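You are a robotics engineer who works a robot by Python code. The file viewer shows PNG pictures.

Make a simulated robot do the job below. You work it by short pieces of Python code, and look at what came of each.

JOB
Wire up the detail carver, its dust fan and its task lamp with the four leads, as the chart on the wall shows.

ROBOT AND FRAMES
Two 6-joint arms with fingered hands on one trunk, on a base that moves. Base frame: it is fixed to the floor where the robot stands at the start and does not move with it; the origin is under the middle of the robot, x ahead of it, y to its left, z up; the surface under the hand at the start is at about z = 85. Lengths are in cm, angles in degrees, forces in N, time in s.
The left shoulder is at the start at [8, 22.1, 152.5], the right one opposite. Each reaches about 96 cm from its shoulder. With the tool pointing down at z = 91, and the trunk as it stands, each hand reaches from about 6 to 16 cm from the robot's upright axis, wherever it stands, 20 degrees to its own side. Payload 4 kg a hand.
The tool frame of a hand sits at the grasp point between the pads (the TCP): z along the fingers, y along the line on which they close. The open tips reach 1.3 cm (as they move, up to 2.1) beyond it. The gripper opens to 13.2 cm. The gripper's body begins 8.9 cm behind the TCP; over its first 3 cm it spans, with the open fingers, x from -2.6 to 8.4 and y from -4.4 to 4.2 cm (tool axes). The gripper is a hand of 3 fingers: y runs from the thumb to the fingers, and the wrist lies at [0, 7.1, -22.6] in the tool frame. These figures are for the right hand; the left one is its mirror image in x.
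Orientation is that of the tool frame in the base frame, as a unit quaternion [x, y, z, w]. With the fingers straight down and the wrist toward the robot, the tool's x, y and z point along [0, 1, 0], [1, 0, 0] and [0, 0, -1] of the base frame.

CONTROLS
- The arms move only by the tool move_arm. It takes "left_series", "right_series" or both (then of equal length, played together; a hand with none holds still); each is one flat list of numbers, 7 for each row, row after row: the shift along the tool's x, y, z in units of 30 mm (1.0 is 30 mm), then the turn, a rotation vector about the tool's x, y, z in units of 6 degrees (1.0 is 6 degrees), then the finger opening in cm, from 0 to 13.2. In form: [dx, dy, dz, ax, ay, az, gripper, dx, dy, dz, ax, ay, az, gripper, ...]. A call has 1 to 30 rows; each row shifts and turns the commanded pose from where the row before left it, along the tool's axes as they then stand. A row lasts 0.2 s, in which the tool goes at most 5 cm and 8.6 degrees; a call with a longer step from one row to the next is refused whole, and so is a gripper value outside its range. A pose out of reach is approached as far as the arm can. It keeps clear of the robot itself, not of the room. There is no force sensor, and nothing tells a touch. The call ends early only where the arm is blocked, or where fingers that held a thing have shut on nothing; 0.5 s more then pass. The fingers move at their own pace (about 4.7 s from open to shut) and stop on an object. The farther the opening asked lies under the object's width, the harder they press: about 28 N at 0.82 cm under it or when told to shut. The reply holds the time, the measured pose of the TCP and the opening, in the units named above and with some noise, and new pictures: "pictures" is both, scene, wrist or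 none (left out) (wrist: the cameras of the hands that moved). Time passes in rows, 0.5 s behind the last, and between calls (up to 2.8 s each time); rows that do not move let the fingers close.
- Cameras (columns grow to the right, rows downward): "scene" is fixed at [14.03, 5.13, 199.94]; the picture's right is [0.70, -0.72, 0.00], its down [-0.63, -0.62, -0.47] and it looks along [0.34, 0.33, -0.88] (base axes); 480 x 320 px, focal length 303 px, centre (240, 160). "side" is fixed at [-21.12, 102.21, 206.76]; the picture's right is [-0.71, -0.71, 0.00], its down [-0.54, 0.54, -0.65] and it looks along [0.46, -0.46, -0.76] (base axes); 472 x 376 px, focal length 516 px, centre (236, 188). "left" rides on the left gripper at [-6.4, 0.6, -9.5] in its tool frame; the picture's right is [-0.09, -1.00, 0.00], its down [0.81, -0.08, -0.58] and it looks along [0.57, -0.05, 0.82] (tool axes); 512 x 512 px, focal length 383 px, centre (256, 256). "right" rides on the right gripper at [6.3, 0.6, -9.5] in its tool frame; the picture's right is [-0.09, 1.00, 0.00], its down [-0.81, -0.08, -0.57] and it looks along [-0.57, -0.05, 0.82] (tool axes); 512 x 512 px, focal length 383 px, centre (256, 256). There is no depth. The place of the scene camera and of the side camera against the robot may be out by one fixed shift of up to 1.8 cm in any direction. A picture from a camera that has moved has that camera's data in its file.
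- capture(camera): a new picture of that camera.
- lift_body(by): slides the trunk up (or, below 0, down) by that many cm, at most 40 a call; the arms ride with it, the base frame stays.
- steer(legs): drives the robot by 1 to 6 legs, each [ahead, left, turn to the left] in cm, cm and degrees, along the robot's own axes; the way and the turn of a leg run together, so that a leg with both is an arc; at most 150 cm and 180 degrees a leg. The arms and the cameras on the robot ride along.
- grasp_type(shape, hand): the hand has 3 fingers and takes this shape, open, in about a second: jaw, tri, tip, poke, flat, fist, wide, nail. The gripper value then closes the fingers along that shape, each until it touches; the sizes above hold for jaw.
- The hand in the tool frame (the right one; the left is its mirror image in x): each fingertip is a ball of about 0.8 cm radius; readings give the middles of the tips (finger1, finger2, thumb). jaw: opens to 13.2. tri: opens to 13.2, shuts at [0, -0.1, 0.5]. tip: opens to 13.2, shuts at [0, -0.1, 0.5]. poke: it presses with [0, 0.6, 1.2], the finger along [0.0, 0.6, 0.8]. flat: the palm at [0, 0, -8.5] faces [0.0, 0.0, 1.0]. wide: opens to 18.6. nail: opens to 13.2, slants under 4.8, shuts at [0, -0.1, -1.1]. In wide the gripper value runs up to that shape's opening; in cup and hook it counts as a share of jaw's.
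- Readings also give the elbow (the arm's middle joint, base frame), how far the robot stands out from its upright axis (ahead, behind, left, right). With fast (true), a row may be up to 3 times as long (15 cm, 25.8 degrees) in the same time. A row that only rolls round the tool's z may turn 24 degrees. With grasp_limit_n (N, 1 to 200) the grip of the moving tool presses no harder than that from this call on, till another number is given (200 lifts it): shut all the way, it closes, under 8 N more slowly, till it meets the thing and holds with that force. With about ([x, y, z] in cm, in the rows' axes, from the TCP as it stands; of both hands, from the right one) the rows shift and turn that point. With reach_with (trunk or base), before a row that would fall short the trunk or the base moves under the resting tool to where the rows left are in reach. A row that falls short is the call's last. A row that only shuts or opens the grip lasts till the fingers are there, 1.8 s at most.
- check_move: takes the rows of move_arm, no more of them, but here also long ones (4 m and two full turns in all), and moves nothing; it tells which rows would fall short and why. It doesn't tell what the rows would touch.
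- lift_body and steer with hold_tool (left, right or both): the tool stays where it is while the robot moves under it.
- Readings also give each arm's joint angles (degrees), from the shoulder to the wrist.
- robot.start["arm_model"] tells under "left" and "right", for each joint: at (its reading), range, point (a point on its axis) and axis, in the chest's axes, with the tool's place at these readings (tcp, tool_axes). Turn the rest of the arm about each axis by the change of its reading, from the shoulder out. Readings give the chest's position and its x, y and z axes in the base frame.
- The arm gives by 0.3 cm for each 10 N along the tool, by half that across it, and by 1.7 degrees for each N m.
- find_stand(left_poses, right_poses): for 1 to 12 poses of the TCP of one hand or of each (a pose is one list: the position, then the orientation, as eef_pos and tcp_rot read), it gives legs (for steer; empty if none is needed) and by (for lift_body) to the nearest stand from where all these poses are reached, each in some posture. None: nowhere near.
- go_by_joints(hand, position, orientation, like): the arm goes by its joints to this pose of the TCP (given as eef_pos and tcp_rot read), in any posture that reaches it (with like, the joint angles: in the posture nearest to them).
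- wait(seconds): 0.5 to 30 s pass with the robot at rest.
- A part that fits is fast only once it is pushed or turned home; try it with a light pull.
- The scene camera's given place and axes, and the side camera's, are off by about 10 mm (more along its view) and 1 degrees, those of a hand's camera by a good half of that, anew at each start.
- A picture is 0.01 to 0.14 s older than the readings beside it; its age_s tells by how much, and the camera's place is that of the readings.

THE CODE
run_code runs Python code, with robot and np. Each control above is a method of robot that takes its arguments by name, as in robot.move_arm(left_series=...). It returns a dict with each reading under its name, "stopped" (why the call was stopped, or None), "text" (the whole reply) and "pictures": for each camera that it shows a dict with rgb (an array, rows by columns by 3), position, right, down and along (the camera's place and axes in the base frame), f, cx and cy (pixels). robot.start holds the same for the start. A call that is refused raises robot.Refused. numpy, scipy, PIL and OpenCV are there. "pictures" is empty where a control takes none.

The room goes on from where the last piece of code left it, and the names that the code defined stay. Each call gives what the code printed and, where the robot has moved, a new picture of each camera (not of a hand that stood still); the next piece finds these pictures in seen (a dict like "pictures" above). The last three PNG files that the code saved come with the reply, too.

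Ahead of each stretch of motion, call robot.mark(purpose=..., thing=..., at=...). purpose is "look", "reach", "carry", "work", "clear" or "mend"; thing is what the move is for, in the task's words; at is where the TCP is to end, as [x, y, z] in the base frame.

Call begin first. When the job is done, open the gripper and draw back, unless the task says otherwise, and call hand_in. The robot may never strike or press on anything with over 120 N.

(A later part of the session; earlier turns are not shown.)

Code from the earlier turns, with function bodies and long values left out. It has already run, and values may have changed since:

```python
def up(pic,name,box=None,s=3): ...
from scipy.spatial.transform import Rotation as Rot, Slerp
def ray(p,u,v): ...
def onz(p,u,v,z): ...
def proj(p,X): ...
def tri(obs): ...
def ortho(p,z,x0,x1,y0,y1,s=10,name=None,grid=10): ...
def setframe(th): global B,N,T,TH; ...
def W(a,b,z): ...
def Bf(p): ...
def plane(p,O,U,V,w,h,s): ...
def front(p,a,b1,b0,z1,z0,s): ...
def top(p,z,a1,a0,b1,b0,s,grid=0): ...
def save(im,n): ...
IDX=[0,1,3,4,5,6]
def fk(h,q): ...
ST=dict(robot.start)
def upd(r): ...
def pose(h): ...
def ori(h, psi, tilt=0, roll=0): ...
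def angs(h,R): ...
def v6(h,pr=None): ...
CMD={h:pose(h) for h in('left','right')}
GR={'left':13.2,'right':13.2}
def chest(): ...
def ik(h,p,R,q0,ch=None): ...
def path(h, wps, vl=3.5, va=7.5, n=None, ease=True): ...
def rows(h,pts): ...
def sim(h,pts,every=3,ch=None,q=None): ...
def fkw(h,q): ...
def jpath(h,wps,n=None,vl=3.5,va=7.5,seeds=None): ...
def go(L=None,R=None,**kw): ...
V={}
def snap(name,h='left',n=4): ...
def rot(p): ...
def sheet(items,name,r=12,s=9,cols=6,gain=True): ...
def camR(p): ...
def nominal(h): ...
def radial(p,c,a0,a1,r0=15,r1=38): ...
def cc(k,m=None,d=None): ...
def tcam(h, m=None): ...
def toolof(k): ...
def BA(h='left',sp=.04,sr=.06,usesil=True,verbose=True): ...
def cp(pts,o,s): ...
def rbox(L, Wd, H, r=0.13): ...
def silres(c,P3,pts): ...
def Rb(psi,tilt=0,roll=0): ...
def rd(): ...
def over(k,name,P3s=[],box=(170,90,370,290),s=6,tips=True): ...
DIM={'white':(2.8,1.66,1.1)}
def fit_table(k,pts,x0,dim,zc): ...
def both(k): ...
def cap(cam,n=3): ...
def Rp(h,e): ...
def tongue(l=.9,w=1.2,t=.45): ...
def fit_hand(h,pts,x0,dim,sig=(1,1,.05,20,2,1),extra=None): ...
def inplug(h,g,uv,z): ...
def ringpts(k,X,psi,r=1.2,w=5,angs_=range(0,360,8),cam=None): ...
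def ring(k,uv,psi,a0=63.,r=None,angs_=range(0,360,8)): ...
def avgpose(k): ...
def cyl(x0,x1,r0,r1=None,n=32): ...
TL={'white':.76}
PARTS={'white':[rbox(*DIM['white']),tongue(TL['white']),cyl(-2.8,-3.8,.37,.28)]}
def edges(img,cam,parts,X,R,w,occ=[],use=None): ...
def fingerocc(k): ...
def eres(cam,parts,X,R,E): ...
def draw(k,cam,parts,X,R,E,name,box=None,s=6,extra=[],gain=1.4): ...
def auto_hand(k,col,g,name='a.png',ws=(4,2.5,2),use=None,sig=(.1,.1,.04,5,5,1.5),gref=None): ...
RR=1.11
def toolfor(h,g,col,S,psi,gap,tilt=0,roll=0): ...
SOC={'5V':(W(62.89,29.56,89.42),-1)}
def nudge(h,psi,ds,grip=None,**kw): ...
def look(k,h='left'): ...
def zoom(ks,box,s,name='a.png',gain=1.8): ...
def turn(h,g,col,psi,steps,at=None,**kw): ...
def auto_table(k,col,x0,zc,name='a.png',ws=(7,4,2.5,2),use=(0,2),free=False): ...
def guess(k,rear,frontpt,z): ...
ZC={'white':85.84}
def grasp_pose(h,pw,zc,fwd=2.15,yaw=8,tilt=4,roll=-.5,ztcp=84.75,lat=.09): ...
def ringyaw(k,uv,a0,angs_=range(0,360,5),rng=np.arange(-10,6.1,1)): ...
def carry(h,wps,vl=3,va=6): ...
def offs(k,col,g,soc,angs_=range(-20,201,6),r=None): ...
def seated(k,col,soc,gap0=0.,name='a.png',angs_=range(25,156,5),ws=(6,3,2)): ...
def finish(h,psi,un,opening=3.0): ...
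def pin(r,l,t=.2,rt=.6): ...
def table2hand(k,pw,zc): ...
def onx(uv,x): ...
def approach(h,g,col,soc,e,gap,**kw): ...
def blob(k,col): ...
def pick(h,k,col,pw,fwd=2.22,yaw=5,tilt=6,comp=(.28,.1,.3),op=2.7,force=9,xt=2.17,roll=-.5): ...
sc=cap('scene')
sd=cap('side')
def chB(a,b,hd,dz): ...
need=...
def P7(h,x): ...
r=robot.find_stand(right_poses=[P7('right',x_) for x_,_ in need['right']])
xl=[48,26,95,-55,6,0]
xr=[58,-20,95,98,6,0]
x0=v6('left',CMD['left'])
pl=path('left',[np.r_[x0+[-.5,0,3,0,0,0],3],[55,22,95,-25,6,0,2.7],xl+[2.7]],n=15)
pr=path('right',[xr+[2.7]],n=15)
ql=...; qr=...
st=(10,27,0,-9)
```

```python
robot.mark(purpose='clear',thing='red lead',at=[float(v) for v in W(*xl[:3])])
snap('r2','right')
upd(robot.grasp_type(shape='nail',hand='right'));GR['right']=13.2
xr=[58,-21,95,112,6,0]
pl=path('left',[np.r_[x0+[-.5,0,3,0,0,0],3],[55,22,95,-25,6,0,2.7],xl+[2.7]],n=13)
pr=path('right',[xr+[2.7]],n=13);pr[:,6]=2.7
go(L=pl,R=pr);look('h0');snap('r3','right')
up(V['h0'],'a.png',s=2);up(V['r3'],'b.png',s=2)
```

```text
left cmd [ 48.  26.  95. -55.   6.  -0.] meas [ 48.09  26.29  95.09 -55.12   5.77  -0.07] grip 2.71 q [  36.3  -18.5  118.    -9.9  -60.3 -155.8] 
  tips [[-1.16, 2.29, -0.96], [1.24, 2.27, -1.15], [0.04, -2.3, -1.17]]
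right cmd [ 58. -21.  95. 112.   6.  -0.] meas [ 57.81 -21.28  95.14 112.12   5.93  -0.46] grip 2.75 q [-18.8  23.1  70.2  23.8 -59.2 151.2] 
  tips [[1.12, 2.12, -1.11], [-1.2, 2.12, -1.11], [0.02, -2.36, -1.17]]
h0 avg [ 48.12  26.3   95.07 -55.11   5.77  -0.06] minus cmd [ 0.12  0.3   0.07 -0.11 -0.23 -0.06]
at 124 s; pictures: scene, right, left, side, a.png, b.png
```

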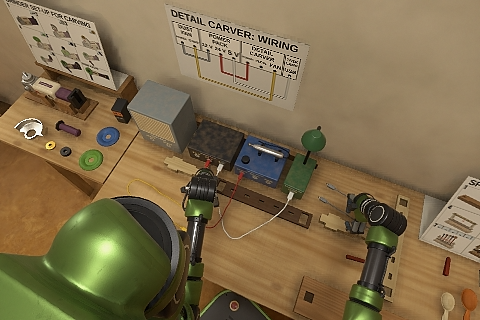

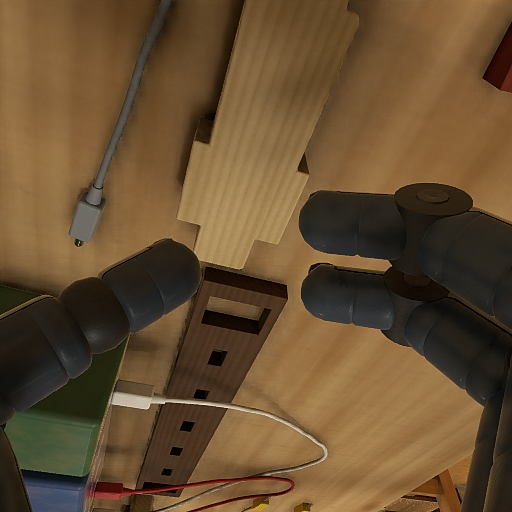

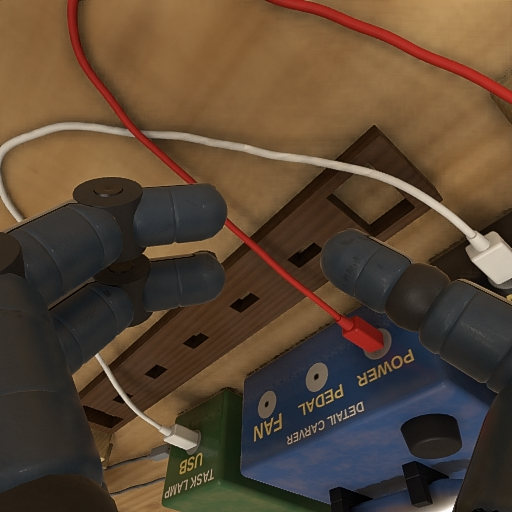

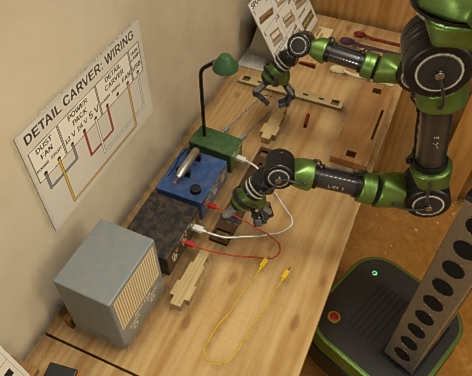

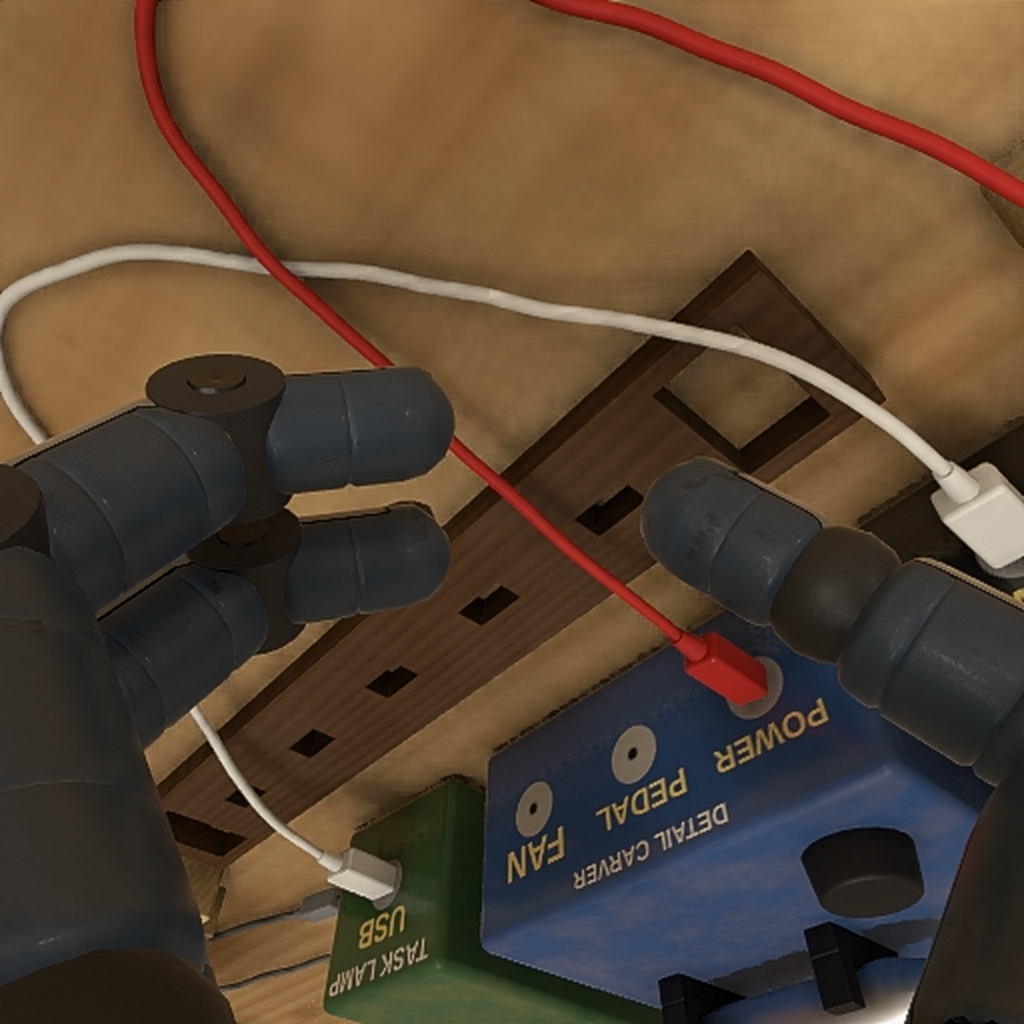

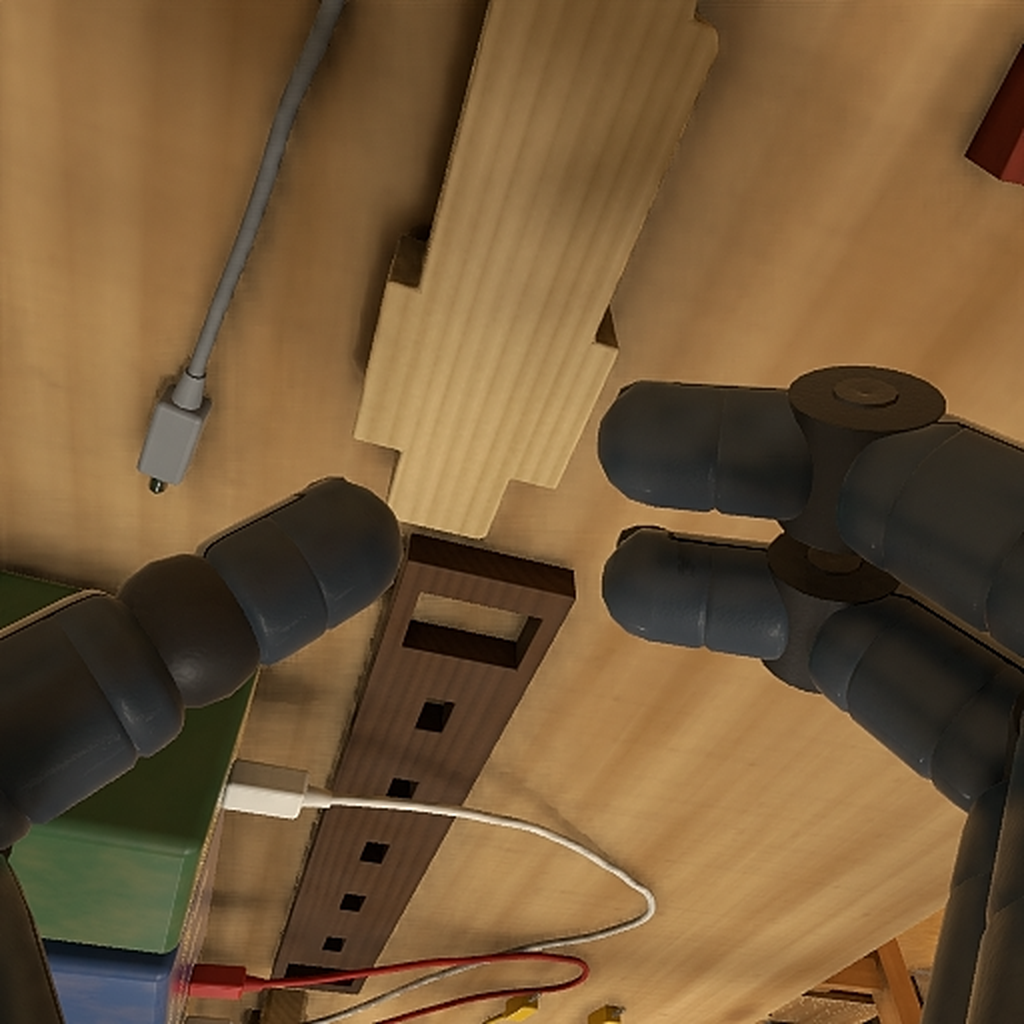

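```python
robot.mark(purpose='reach',thing='yellow lead',at=[float(v) for v in W(41.3,32.3,84.8)])
r=robot.steer(legs=[[3.8,28.5,21.6]],hold_tool='both');upd(r);print(r['text'])
print(v6('left'),v6('right'),Bf(np.r_[ST['robot x, y, heading'][:2],0]))
```

```text
clock: 130.9
left_eef_pos: [35.0, 41.97, 95.22]
left_tcp_rot: [0.956, -0.288, 0.048, 0.014]
left_grip_width: 2.71
left_shape: nail
left_fingertips: [[-1.16, 2.29, -0.96], [1.23, 2.17, -1.16], [0.04, -2.3, -1.17]]
left_joint angles: [-46.5, -5.6, 0.0, 106.6, -38.7, -88.6, -99.7]
left_elbow: [-2.07, 52.06, 114.72]
right_eef_pos: [61.6, 1.23, 95.19]
right_tcp_rot: [0.918, -0.392, -0.048, -0.025]
right_grip_width: 2.77
right_shape: nail
right_fingertips: [[1.12, 2.12, -1.11], [-1.2, 2.12, -1.11], [0.02, -2.36, -1.17]]
right_joint angles: [41.9, 13.4, 0.0, 84.1, 38.6, -83.7, 118.6]
right_elbow: [25.54, 6.3, 116.7]
trunk travel left (down, up): [-77.8, 6.2]
robot x, y, heading: [-1.56, 28.45, 21.6]
stands out: [56.6, 29.0, 32.0, 59.9]
chest position: [-1.16, 28.44, 152.52]
chest axes: [[0.9306, 0.366, -0.0017], [-0.366, 0.9306, 0.0013], [0.0021, -0.0006, 1.0]]
[ 48.04  26.05  95.22 -55.23   5.73   0.05] [ 57.69 -21.63  95.19 112.08   6.19  -0.48] [ 9.07 27.01  0.  ]
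at 131 s; pictures: scene, right, side
```

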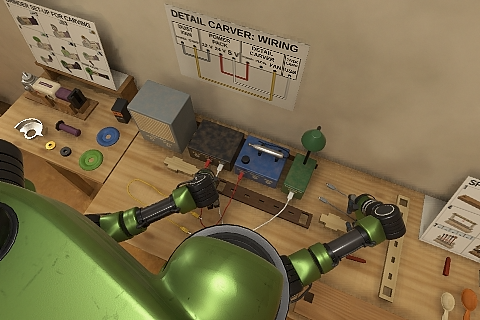

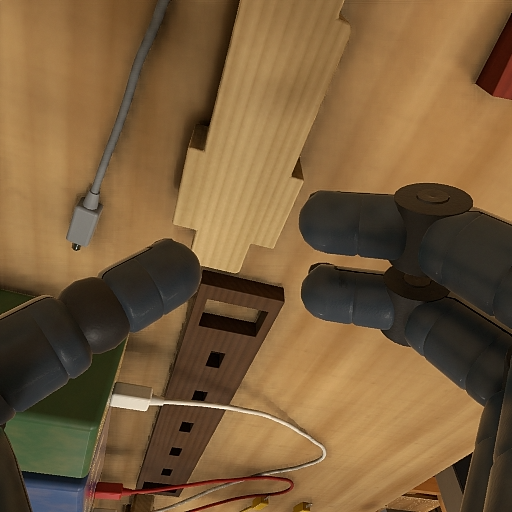

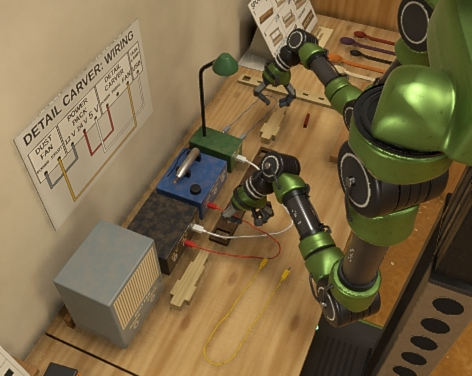

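```python
r=robot.lift_body(by=-10,hold_tool='both');upd(r);print(r['stopped'],ST['chest position'],ST['chest axes'],ST['left_joint angles'],ST['right_joint angles'])
for h in('left','right'): print(h,v6(h),v6(h,CMD[h]))
look('h1');snap('r4','right')
for k in('h0','h1'):
    for uv in((266.5,404),(317,377)): X,uv2,e_,n=ring(k,uv,-.7,62.8,RR);print(k,Bf(X),uv2,e_)
print(robot.check_move(left_series=[0,0,0,0,0,0,2.7],right_series=[0,0,0,0,0,0,2.7])['text'])
for h in('left','right'):
    print(h,[(CMD[h][0]+CMD[h][1]@t).round(2).tolist() for t in np.array(ST[h+'_fingertips'])])
```

```text
None [-1.35, 28.46, 142.59] [[0.9306, 0.366, -0.0017], [-0.366, 0.9306, 0.0011], [0.002, -0.0004, 1.0]] [-46.5, -2.2, 0.0, 120.1, -39.6, -101.7, -110.4] [41.9, 15.9, 0.0, 97.5, 38.6, -96.1, 128.4]
left [ 48.06  26.02  95.25 -55.34   5.98   0.01] [ 48.  26.  95. -55.   6.  -0.]
right [ 57.57 -21.67  95.21 111.97   6.19  -0.47] [ 58. -21.  95. 112.   6.  -0.]
h1 avg [ 48.04  26.06  95.21 -55.33   5.95   0.02] minus cmd [ 0.04  0.06  0.21 -0.33 -0.05  0.02]
h0 [62.76  9.5  89.3 ] [266.97 404.42] 0.00648266932329733
h0 [62.87 15.   89.28] [316.63 376.99] 0.00589428229484823
h1 [62.7   9.5  89.44] [269.92 402.51] 0.007277465346649414
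h1 [62.81 15.   89.42] [319.83 374.77] 0.006397740511062899
every row is in reach
left fingertips at the last pose, as now bent (base frame): [[32.7, 41.0, 96.0], [34.7, 39.7, 96.3], [36.1, 44.1, 96.3]]
right fingertips at the last pose, as now bent (base frame): [[60.9, -1.0, 96.1], [59.2, 0.7, 96.4], [63.3, 2.9, 96.4]]
left [[32.68, 40.68, 95.83], [34.71, 39.49, 96.28], [36.18, 43.87, 96.17]]
right [[60.97, -0.42, 95.99], [59.38, 1.25, 96.23], [63.46, 3.46, 96.16]]
at 133 s; pictures: scene, side
```

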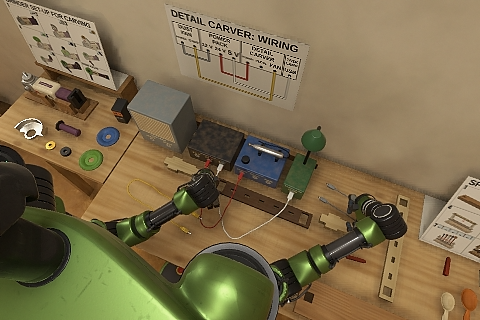

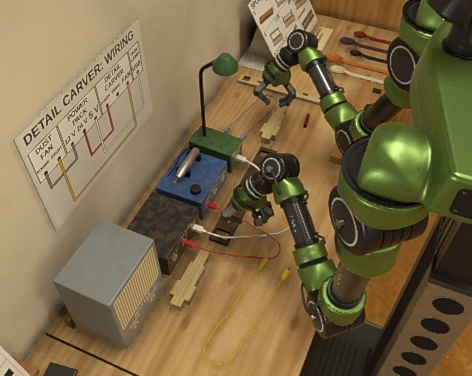

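```python
for h in('left','right'):CMD[h]=pose(h)
CMD['left']=toolof('h1')
SOC['FAN']=(W(62.74,9.5,89.38),-.8)
pts=path('left',[[42.5,31.3,91,-96,9,-.5,2.7],[41.4,31.9,87.6,-103,9,-.5,2.7]]);sim('left',pts,4)
go(L=pts);look('h2');up(V['h2'],'b.png',s=2);zoom(['h2'],(200,110,340,290),6)
```

```text
0 [ 47.6  26.6  95.2 -58.6   6.4  -0. ] q [ -45.   -4.  122.  -38.  -99. -113.] e0.00 elb [ 18.  48. 105.] wr [ 40.  25. 118.]
4 [ 44.2  30.   93.1 -84.    8.7  -0.4] q [ -38.  -17.  130.  -22.  -79. -134.] e0.00 elb [ 11.  53. 106.] wr [ 37.  33. 115.]
8 [  41.4   31.9   87.6 -103.     9.    -0.5] q [ -32.  -25.  126.   -6.  -61. -156.] e0.00 elb [  7.  55. 107.] wr [ 36.  37. 110.]
left cmd [  41.4   31.9   87.6 -103.     9.    -0.5] meas [  41.3    31.95   87.42 -103.04    9.     -0.44] grip 2.71 q [ -33.4  -25.3  126.1   -7.3  -61.  -154.8] 
  tips [[-1.16, 2.29, -0.96], [1.23, 2.17, -1.16], [0.04, -2.3, -1.17]]
h2 avg [  41.33   32.     87.44 -103.05    9.02   -0.47] minus cmd [-0.07  0.1  -0.16 -0.05  0.02  0.03]
at 136 s; pictures: scene, left, side, b.png, a.png
```

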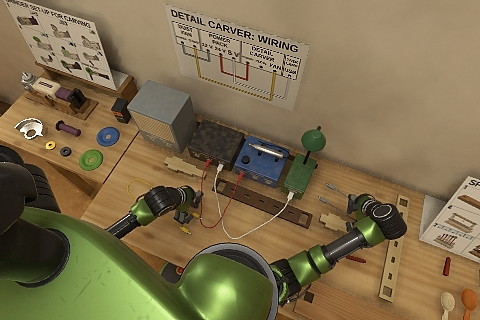

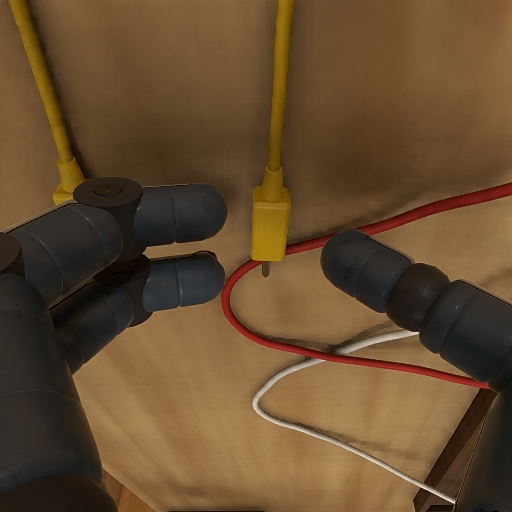

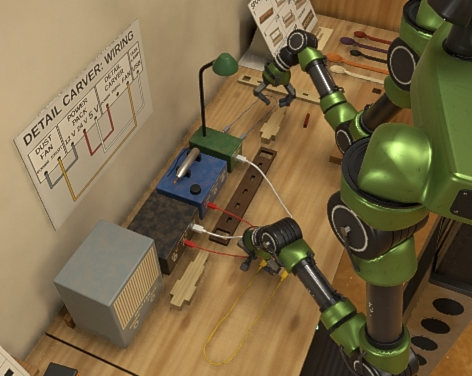

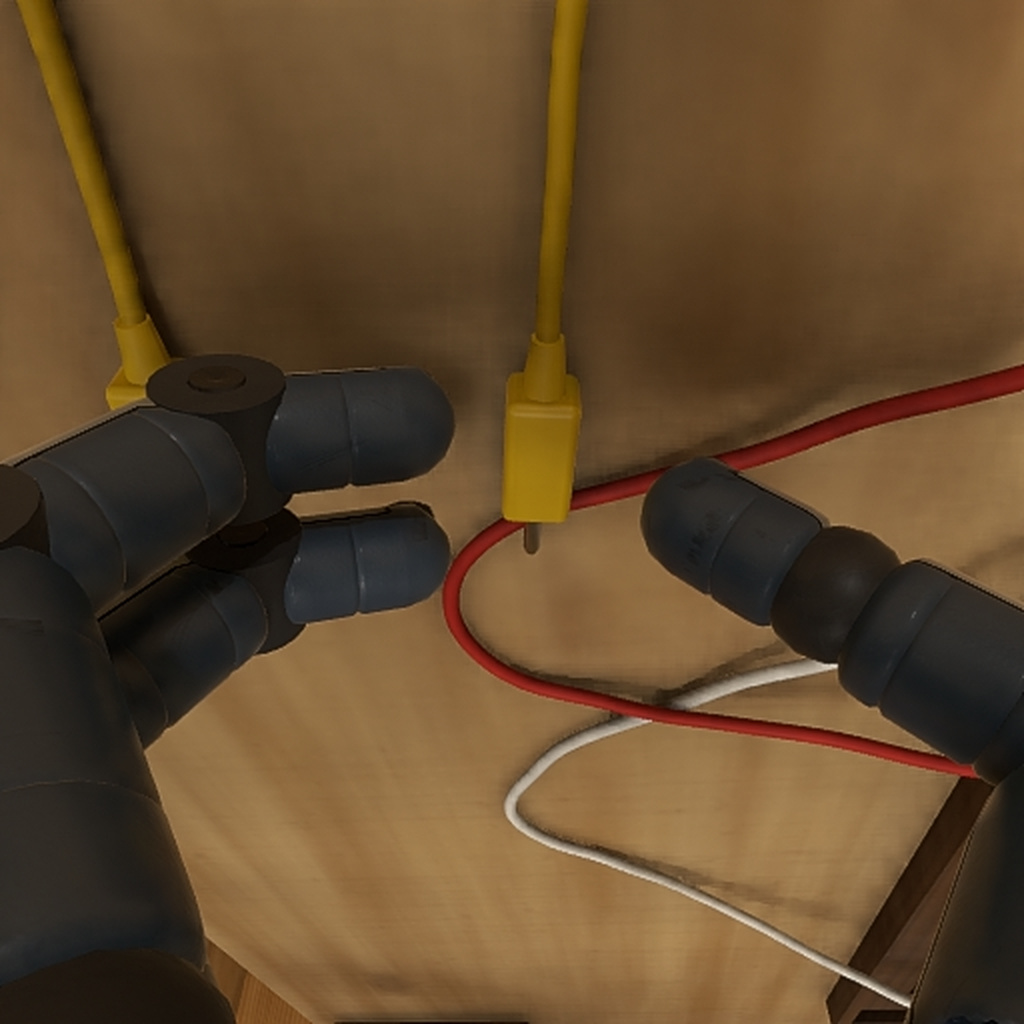

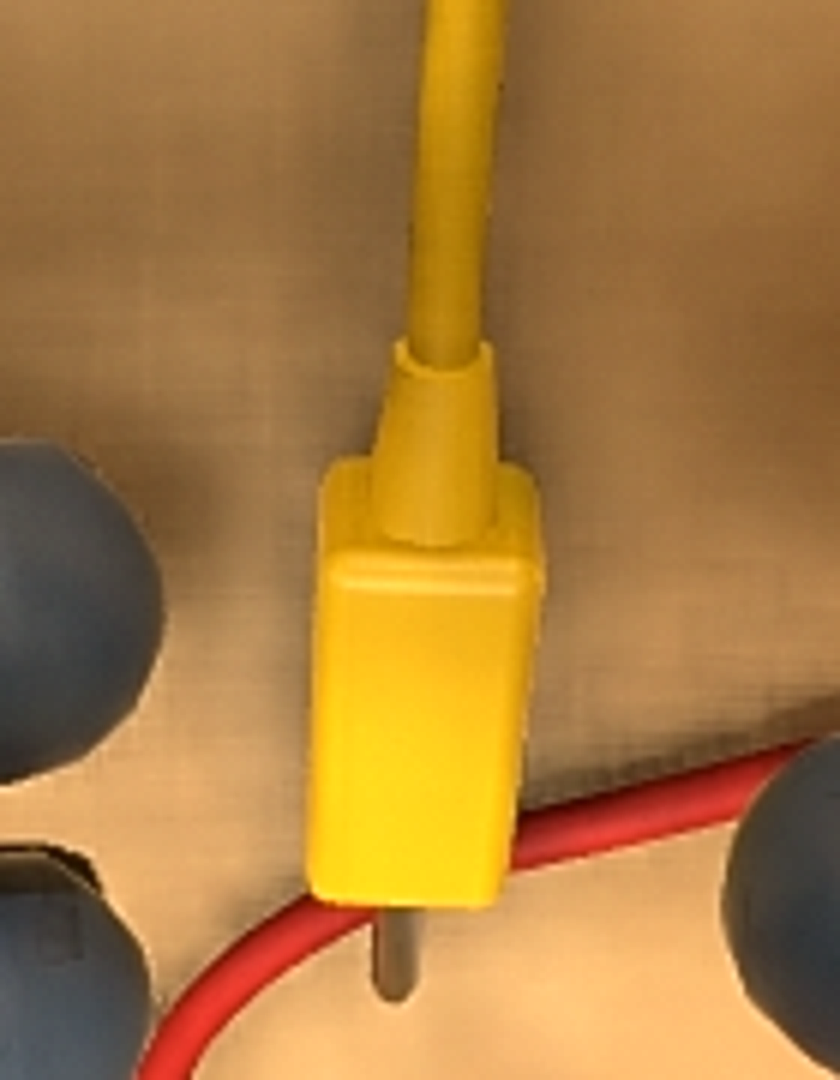

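```python
print([ (P.min(0),P.max(0)) for P in PARTS['red']])
DIM['yellow']=DIM['red'];TL['yellow']=1.35;ZC['yellow']=ZC['red'];PARTS['yellow']=[PARTS['red'][0],pin(.175,1.35),PARTS['red'][2]]
pw=auto_table('h2','yellow',guess('h2',(271.5,206),(267.5,260),86.4),ZC['yellow']);
for uv in((247,264),(290,248),(320,242),(400,218),(227,295)):print(Bf(onz(cc('h2'),*uv,85.5)))
```

```text
[(array([-2.71, -0.63, -0.56]), array([0.  , 0.63, 0.56])), (array([ 0.  , -0.27, -0.27]), array([0.94, 0.27, 0.27])), (array([-3.71, -0.39, -0.39]), array([-2.71,  0.39,  0.39]))]
table plug [  40.99   29.61 -100.2    -0.     -0.  ] n 144 med 0.21
[40.02 28.69 85.5 ]
[41.87 29.38 85.5 ]
[43.06 29.56 85.5 ]
[46.01 30.4  85.5 ]
[38.8 26.8 85.5]
at 136 s; pictures: a.png
```

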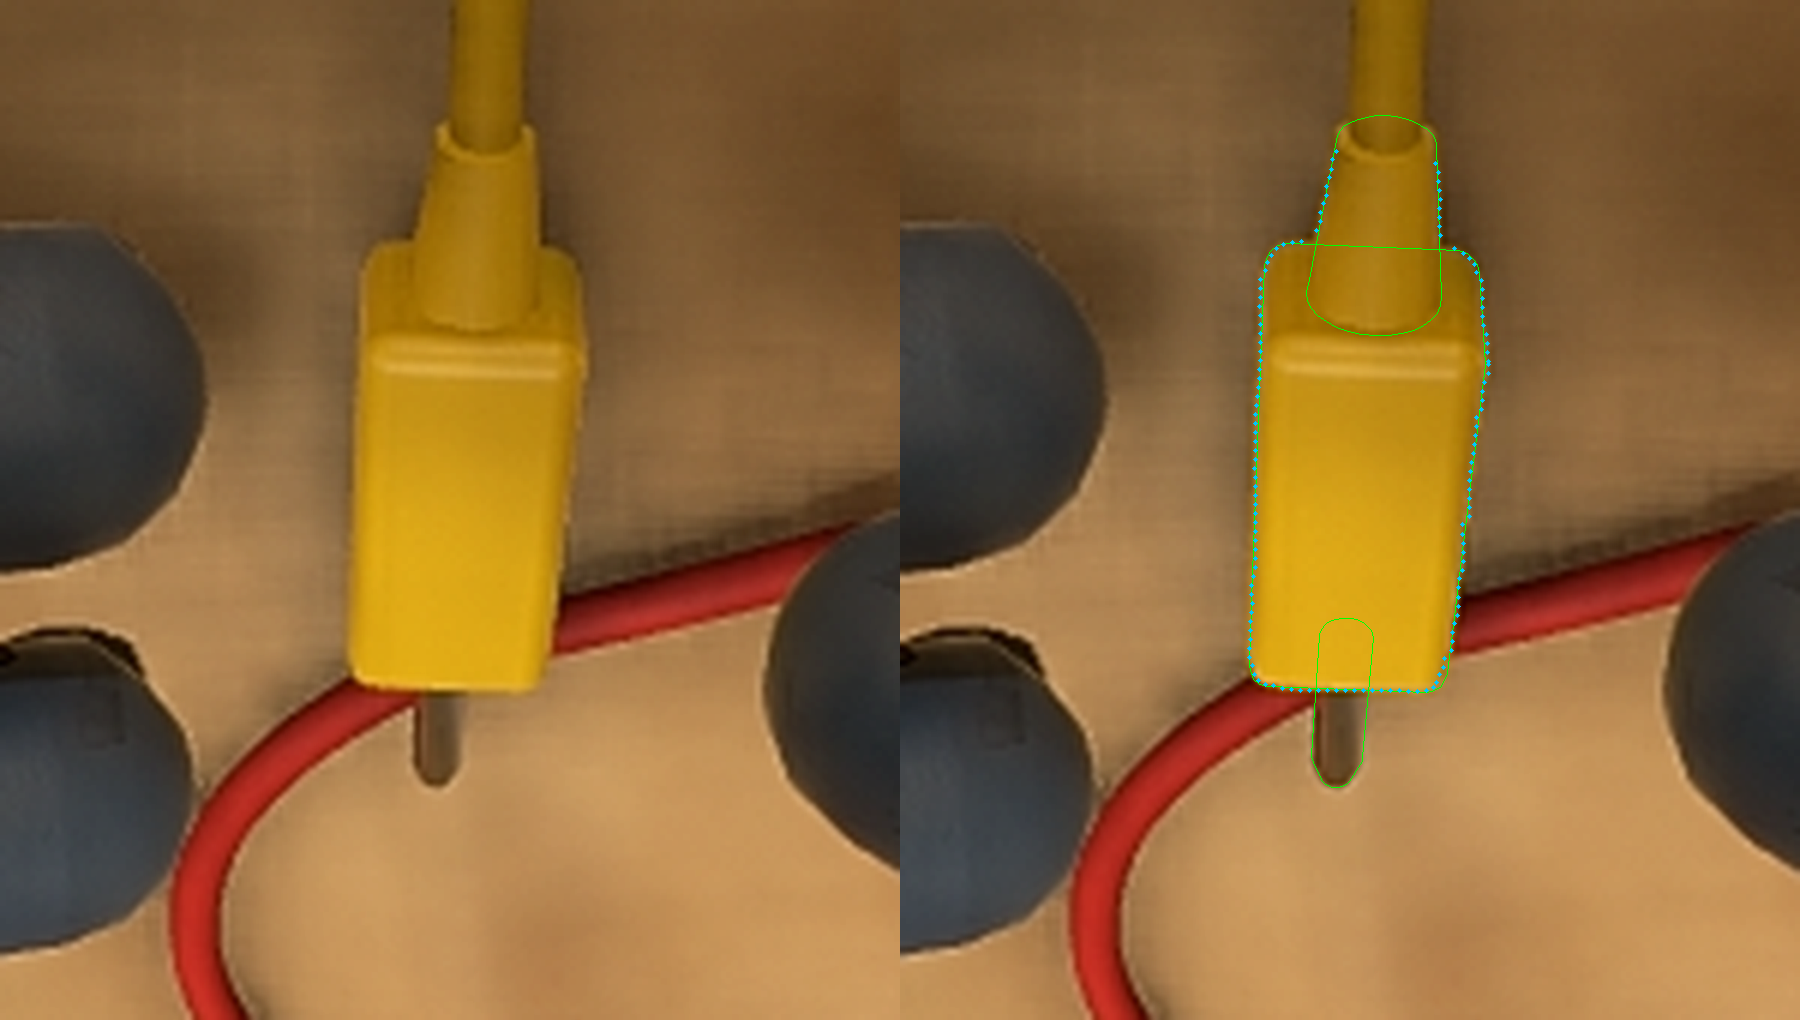

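```python
gd=pick('left','h3','yellow',pw,fwd=2.3,yaw=5,tilt=9,comp=(-.07,.1,-.08),xt=2.25,force=8)
```

```text
left cmd [  41.32   31.63   84.83 -105.2     9.     -0.5 ] meas [  41.27   31.52   85.   -105.15    8.98   -0.6 ] grip 2.71 q [ -33.4  -25.1  121.8   -6.   -56.6 -156.7] 
  tips [[-1.25, 2.24, -1.07], [1.23, 2.17, -1.16], [0.04, -2.3, -1.17]]
h3a avg [  41.32   31.55   84.91 -105.08    9.03   -0.49] minus cmd [-0.   -0.08  0.08  0.12  0.03  0.01]
table plug [  41.01   29.53 -100.07   -0.     -0.  ] n 161 med 0.19
open [ 2.15 -0.22 -0.61  5.15 -8.95  1.29]
trim [-0.05  0.11  0.  ]
left cmd [  41.26   31.77   84.83 -105.2     9.     -0.5 ] meas [  41.38   31.73   84.93 -105.16    8.99   -0.43] grip 0.74 q [ -33.   -25.2  121.8   -5.8  -56.4 -157.2] 
  tips [[-1.31, 1.12, -1.14], [1.2, 1.21, -0.96], [-0.04, -1.24, -1.28]]
h3b avg [  41.36   31.79   84.95 -105.1     9.02   -0.47] minus cmd [0.1  0.03 0.12 0.1  0.02 0.03]
inhand [ 2.36 -0.42 -0.65  8.76 -8.7   3.28] tip [ 3.68 -0.63 -0.44] n 82 med 0.21
at 139 s; pictures: scene, left, side, a.png
```

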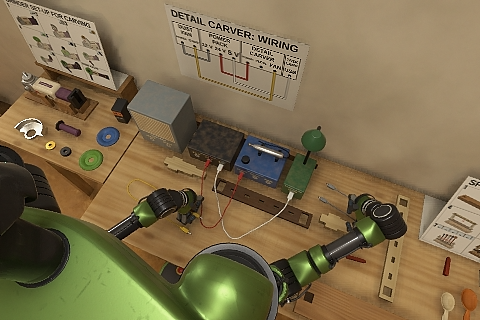

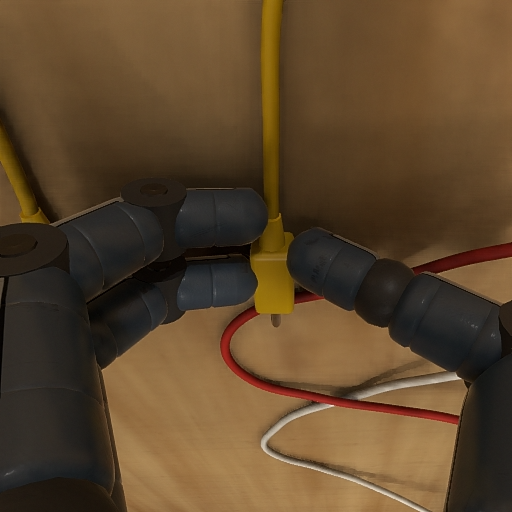

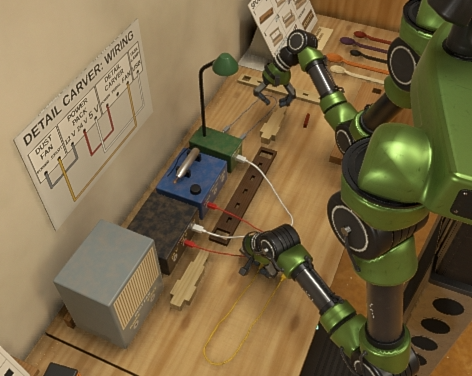

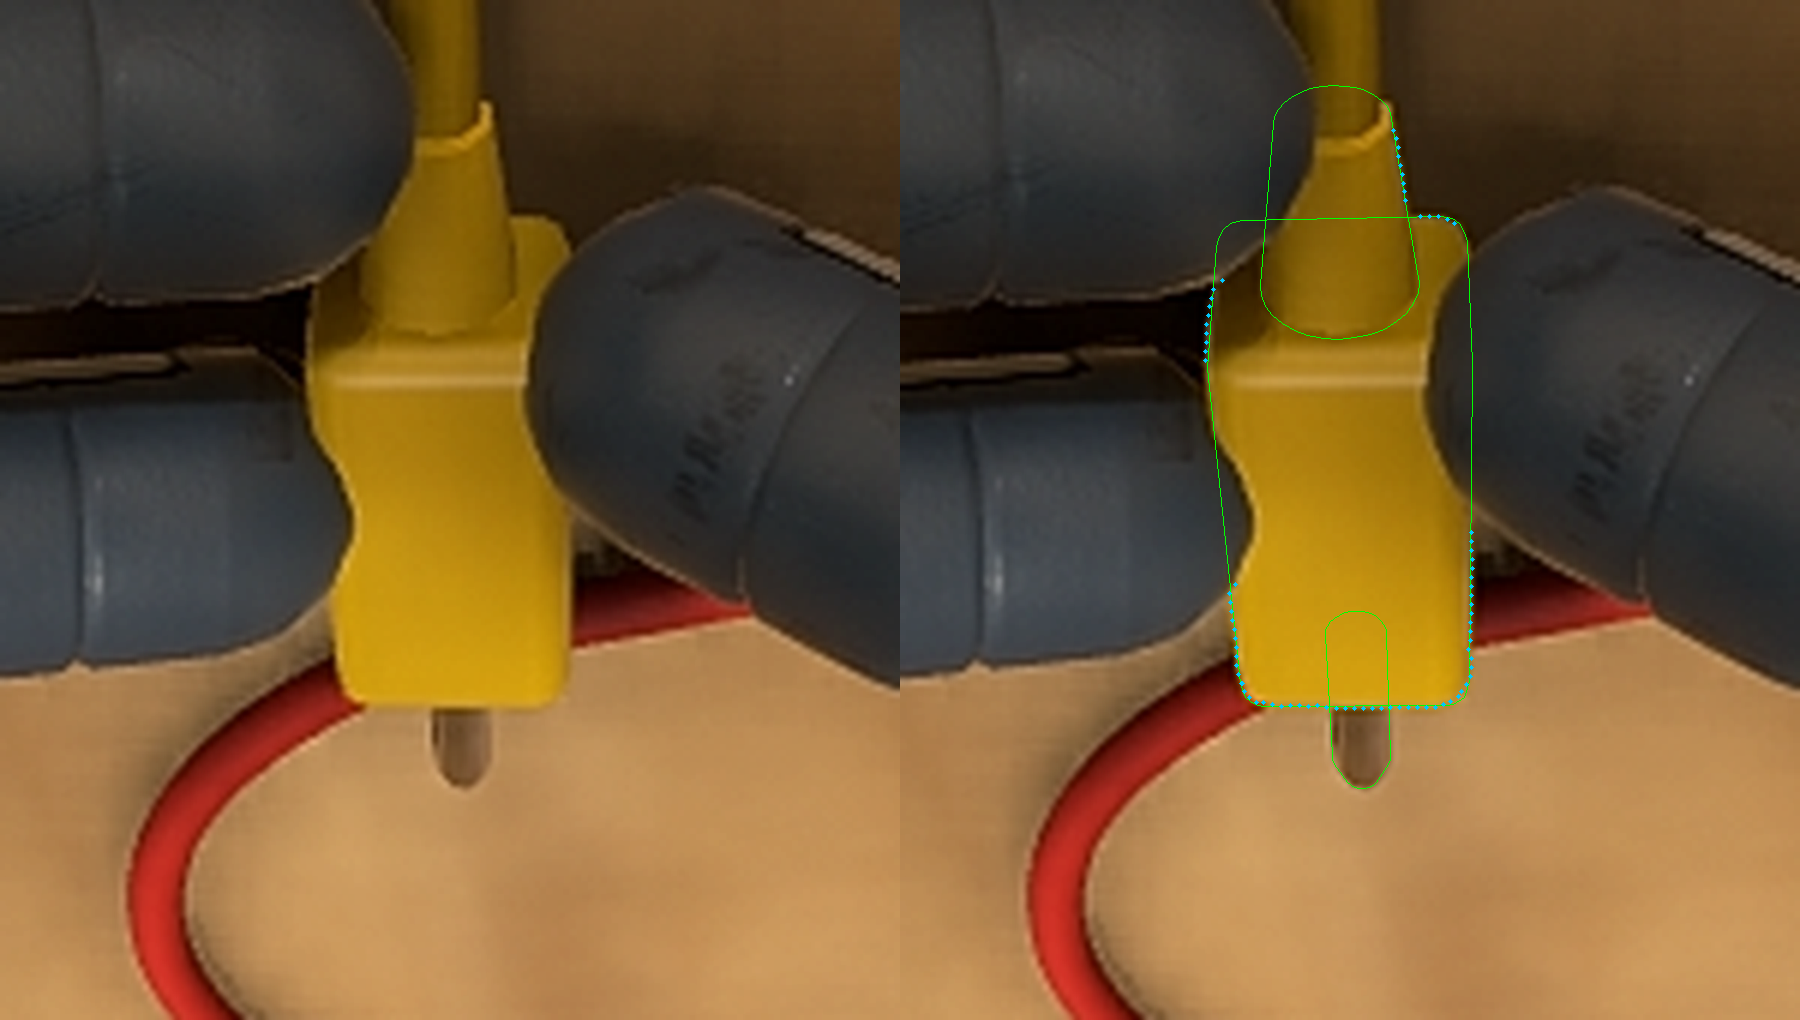

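```python
sd=cap('side');sc=cap('scene')
print(Bf(onz(cc('a1'),356,277,89.38)))
up(sd,'a.png',(110,220,210,350),9);up(V['a1'],'b.png',(200,180,512,400),4)
```

```text
[62.88 53.56 89.38]
at 139 s; pictures: a.png, b.png
```

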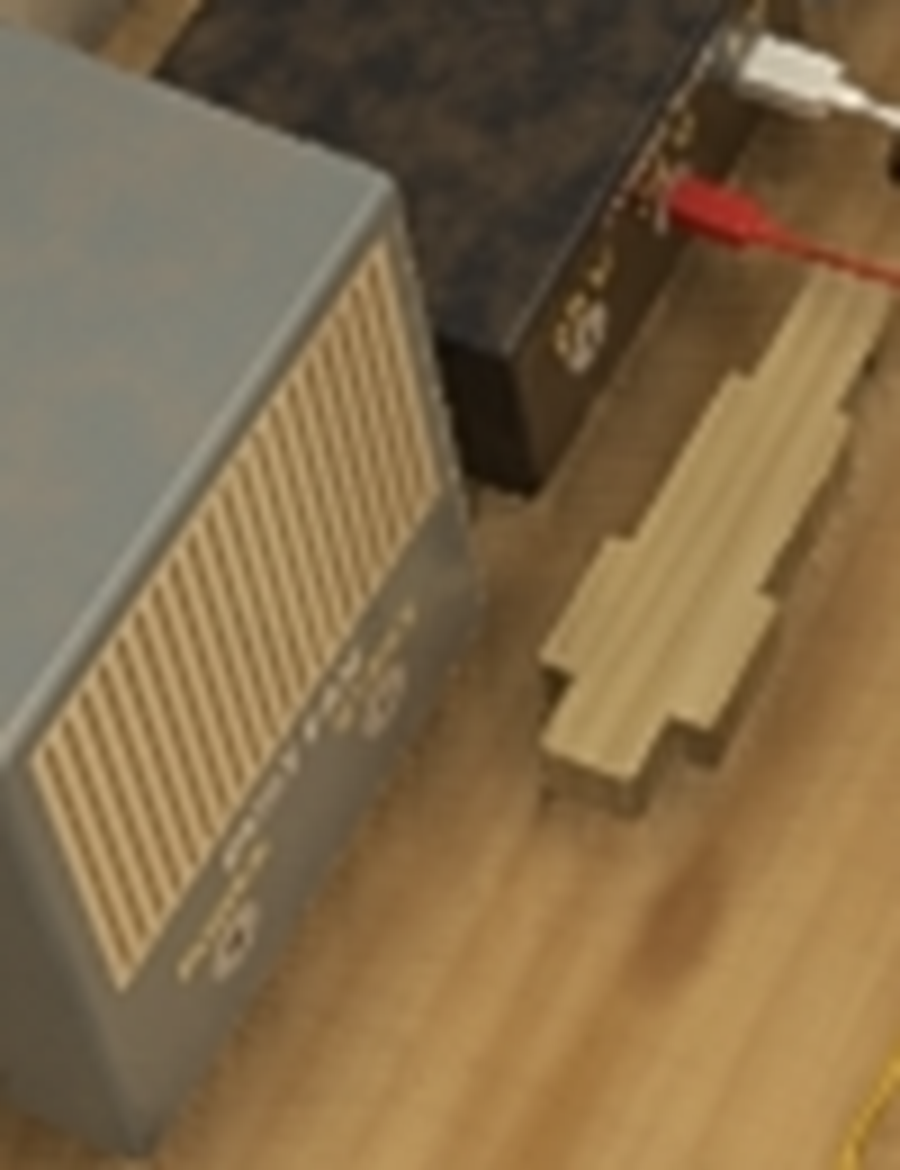

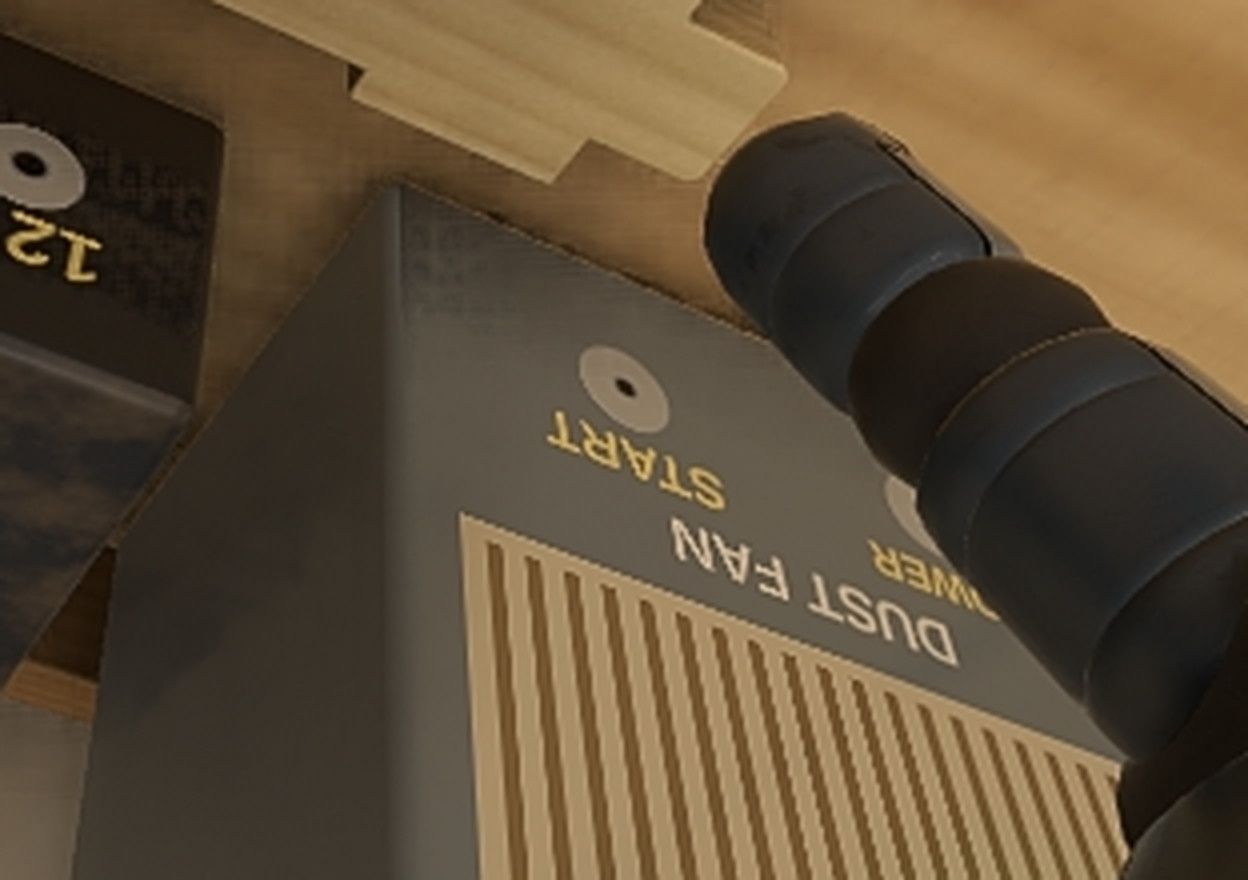

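```python
X,uv,e_,n=ring('a1',(356,276.7),0,62.8,RR);print(Bf(X),e_)
A_=Bf(onz(cc('a1'),200+460/4,180+513/4,94.3));B_=Bf(onz(cc('a1'),200+1122/4,180+765/4,94.3));print(A_,B_,np.degrees(np.arctan2(-(B_-A_)[0],(B_-A_)[1])))
SOC['START']=(W(62.8,53.5,89.38),1.0)
x=toolfor('left',gd*[1,1,1,1,1,0],'yellow',SOC['START'][0]+[0,0,.4],1.,1.8);print(x)
x1=x+[-2.5,-1.2,1.8,-4,0,0]
pts=carry('left',[[43,35,91.5,-88,9,0],[49,45,93,-45,9,0],x1,x],vl=3,va=6);print(len(pts));sim('left',pts,5)
robot.mark(purpose='carry',thing='yellow lead, to the dust fan START socket',at=[float(v) for v in W(*x[:3])])
go(L=pts);look('h4')
g=auto_hand('h4','yellow',gd,ws=(6,3,2),sig=(.2,.2,.06,6,6,3))
up(V['h4'],'b.png',s=2)
print(proj(cc('h4'),SOC['START'][0]))
```

```text
[63.29 53.92 88.9 ] 0.015659885832382647
[62.8  49.37 94.3 ] [63.39 65.13 94.3 ] -2.1578324003365235
[57.38 53.35 88.78 -7.86  8.6   1.34]
22
0 [  41.3   31.8   85.4 -105.2    9.    -0.5] q [ -32.  -25.  122.   -5.  -57. -159.] e0.00 elb [  6.  55. 107.] wr [ 36.  37. 108.]
5 [ 42.6  34.3  91.  -91.7   9.   -0. ] q [ -30.  -25.  132.  -12.  -68. -148.] e0.00 elb [  6.  55. 107.] wr [ 36.  38. 113.]
10 [ 46.3  40.8  92.7 -63.    9.    0. ] q [ -20.  -22.  133.  -24.  -77. -131.] e0.00 elb [  7.  52. 106.] wr [ 38.  41. 115.]
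15 [ 50.5  47.3  92.7 -34.2   8.9   0.3] q [ -11.  -15.  127.  -33.  -88. -116.] e0.00 elb [ 11.  50. 105.] wr [ 44.  43. 115.]
20 [56.6 53.  89.4 -8.9  8.6  1.3] q [ -4.  -3. 111. -40. -94. -99.] e0.00 elb [ 18.  49. 105.] wr [ 52.  46. 111.]
21 [57.4 53.3 88.8 -7.9  8.6  1.3] q [ -4.  -2. 108. -41. -93. -98.] e0.00 elb [ 19.  49. 105.] wr [ 53.  46. 111.]
left cmd [57.38 53.35 88.78 -7.86  8.6   1.34] meas [57.37 53.48 88.83 -7.97  8.36  1.31] grip 0.69 q [ -3.9  -3.  109.4 -40.7 -93.4 -98. ] 
  tips [[-1.31, 1.12, -1.14], [1.21, 1.1, -1.17], [0.01, -1.19, -1.2]]
h4 avg [57.38 53.46 88.81 -8.05  8.41  1.32] minus cmd [ 0.    0.12  0.03 -0.19 -0.19 -0.01]
inhand [ 2.36 -0.43 -0.69  8.96 -7.39  4.08] tip [ 3.69 -0.63 -0.52] n 93 med 0.16
[274.24 342.62]
at 144 s; pictures: scene, left, side, a.png, b.png
```

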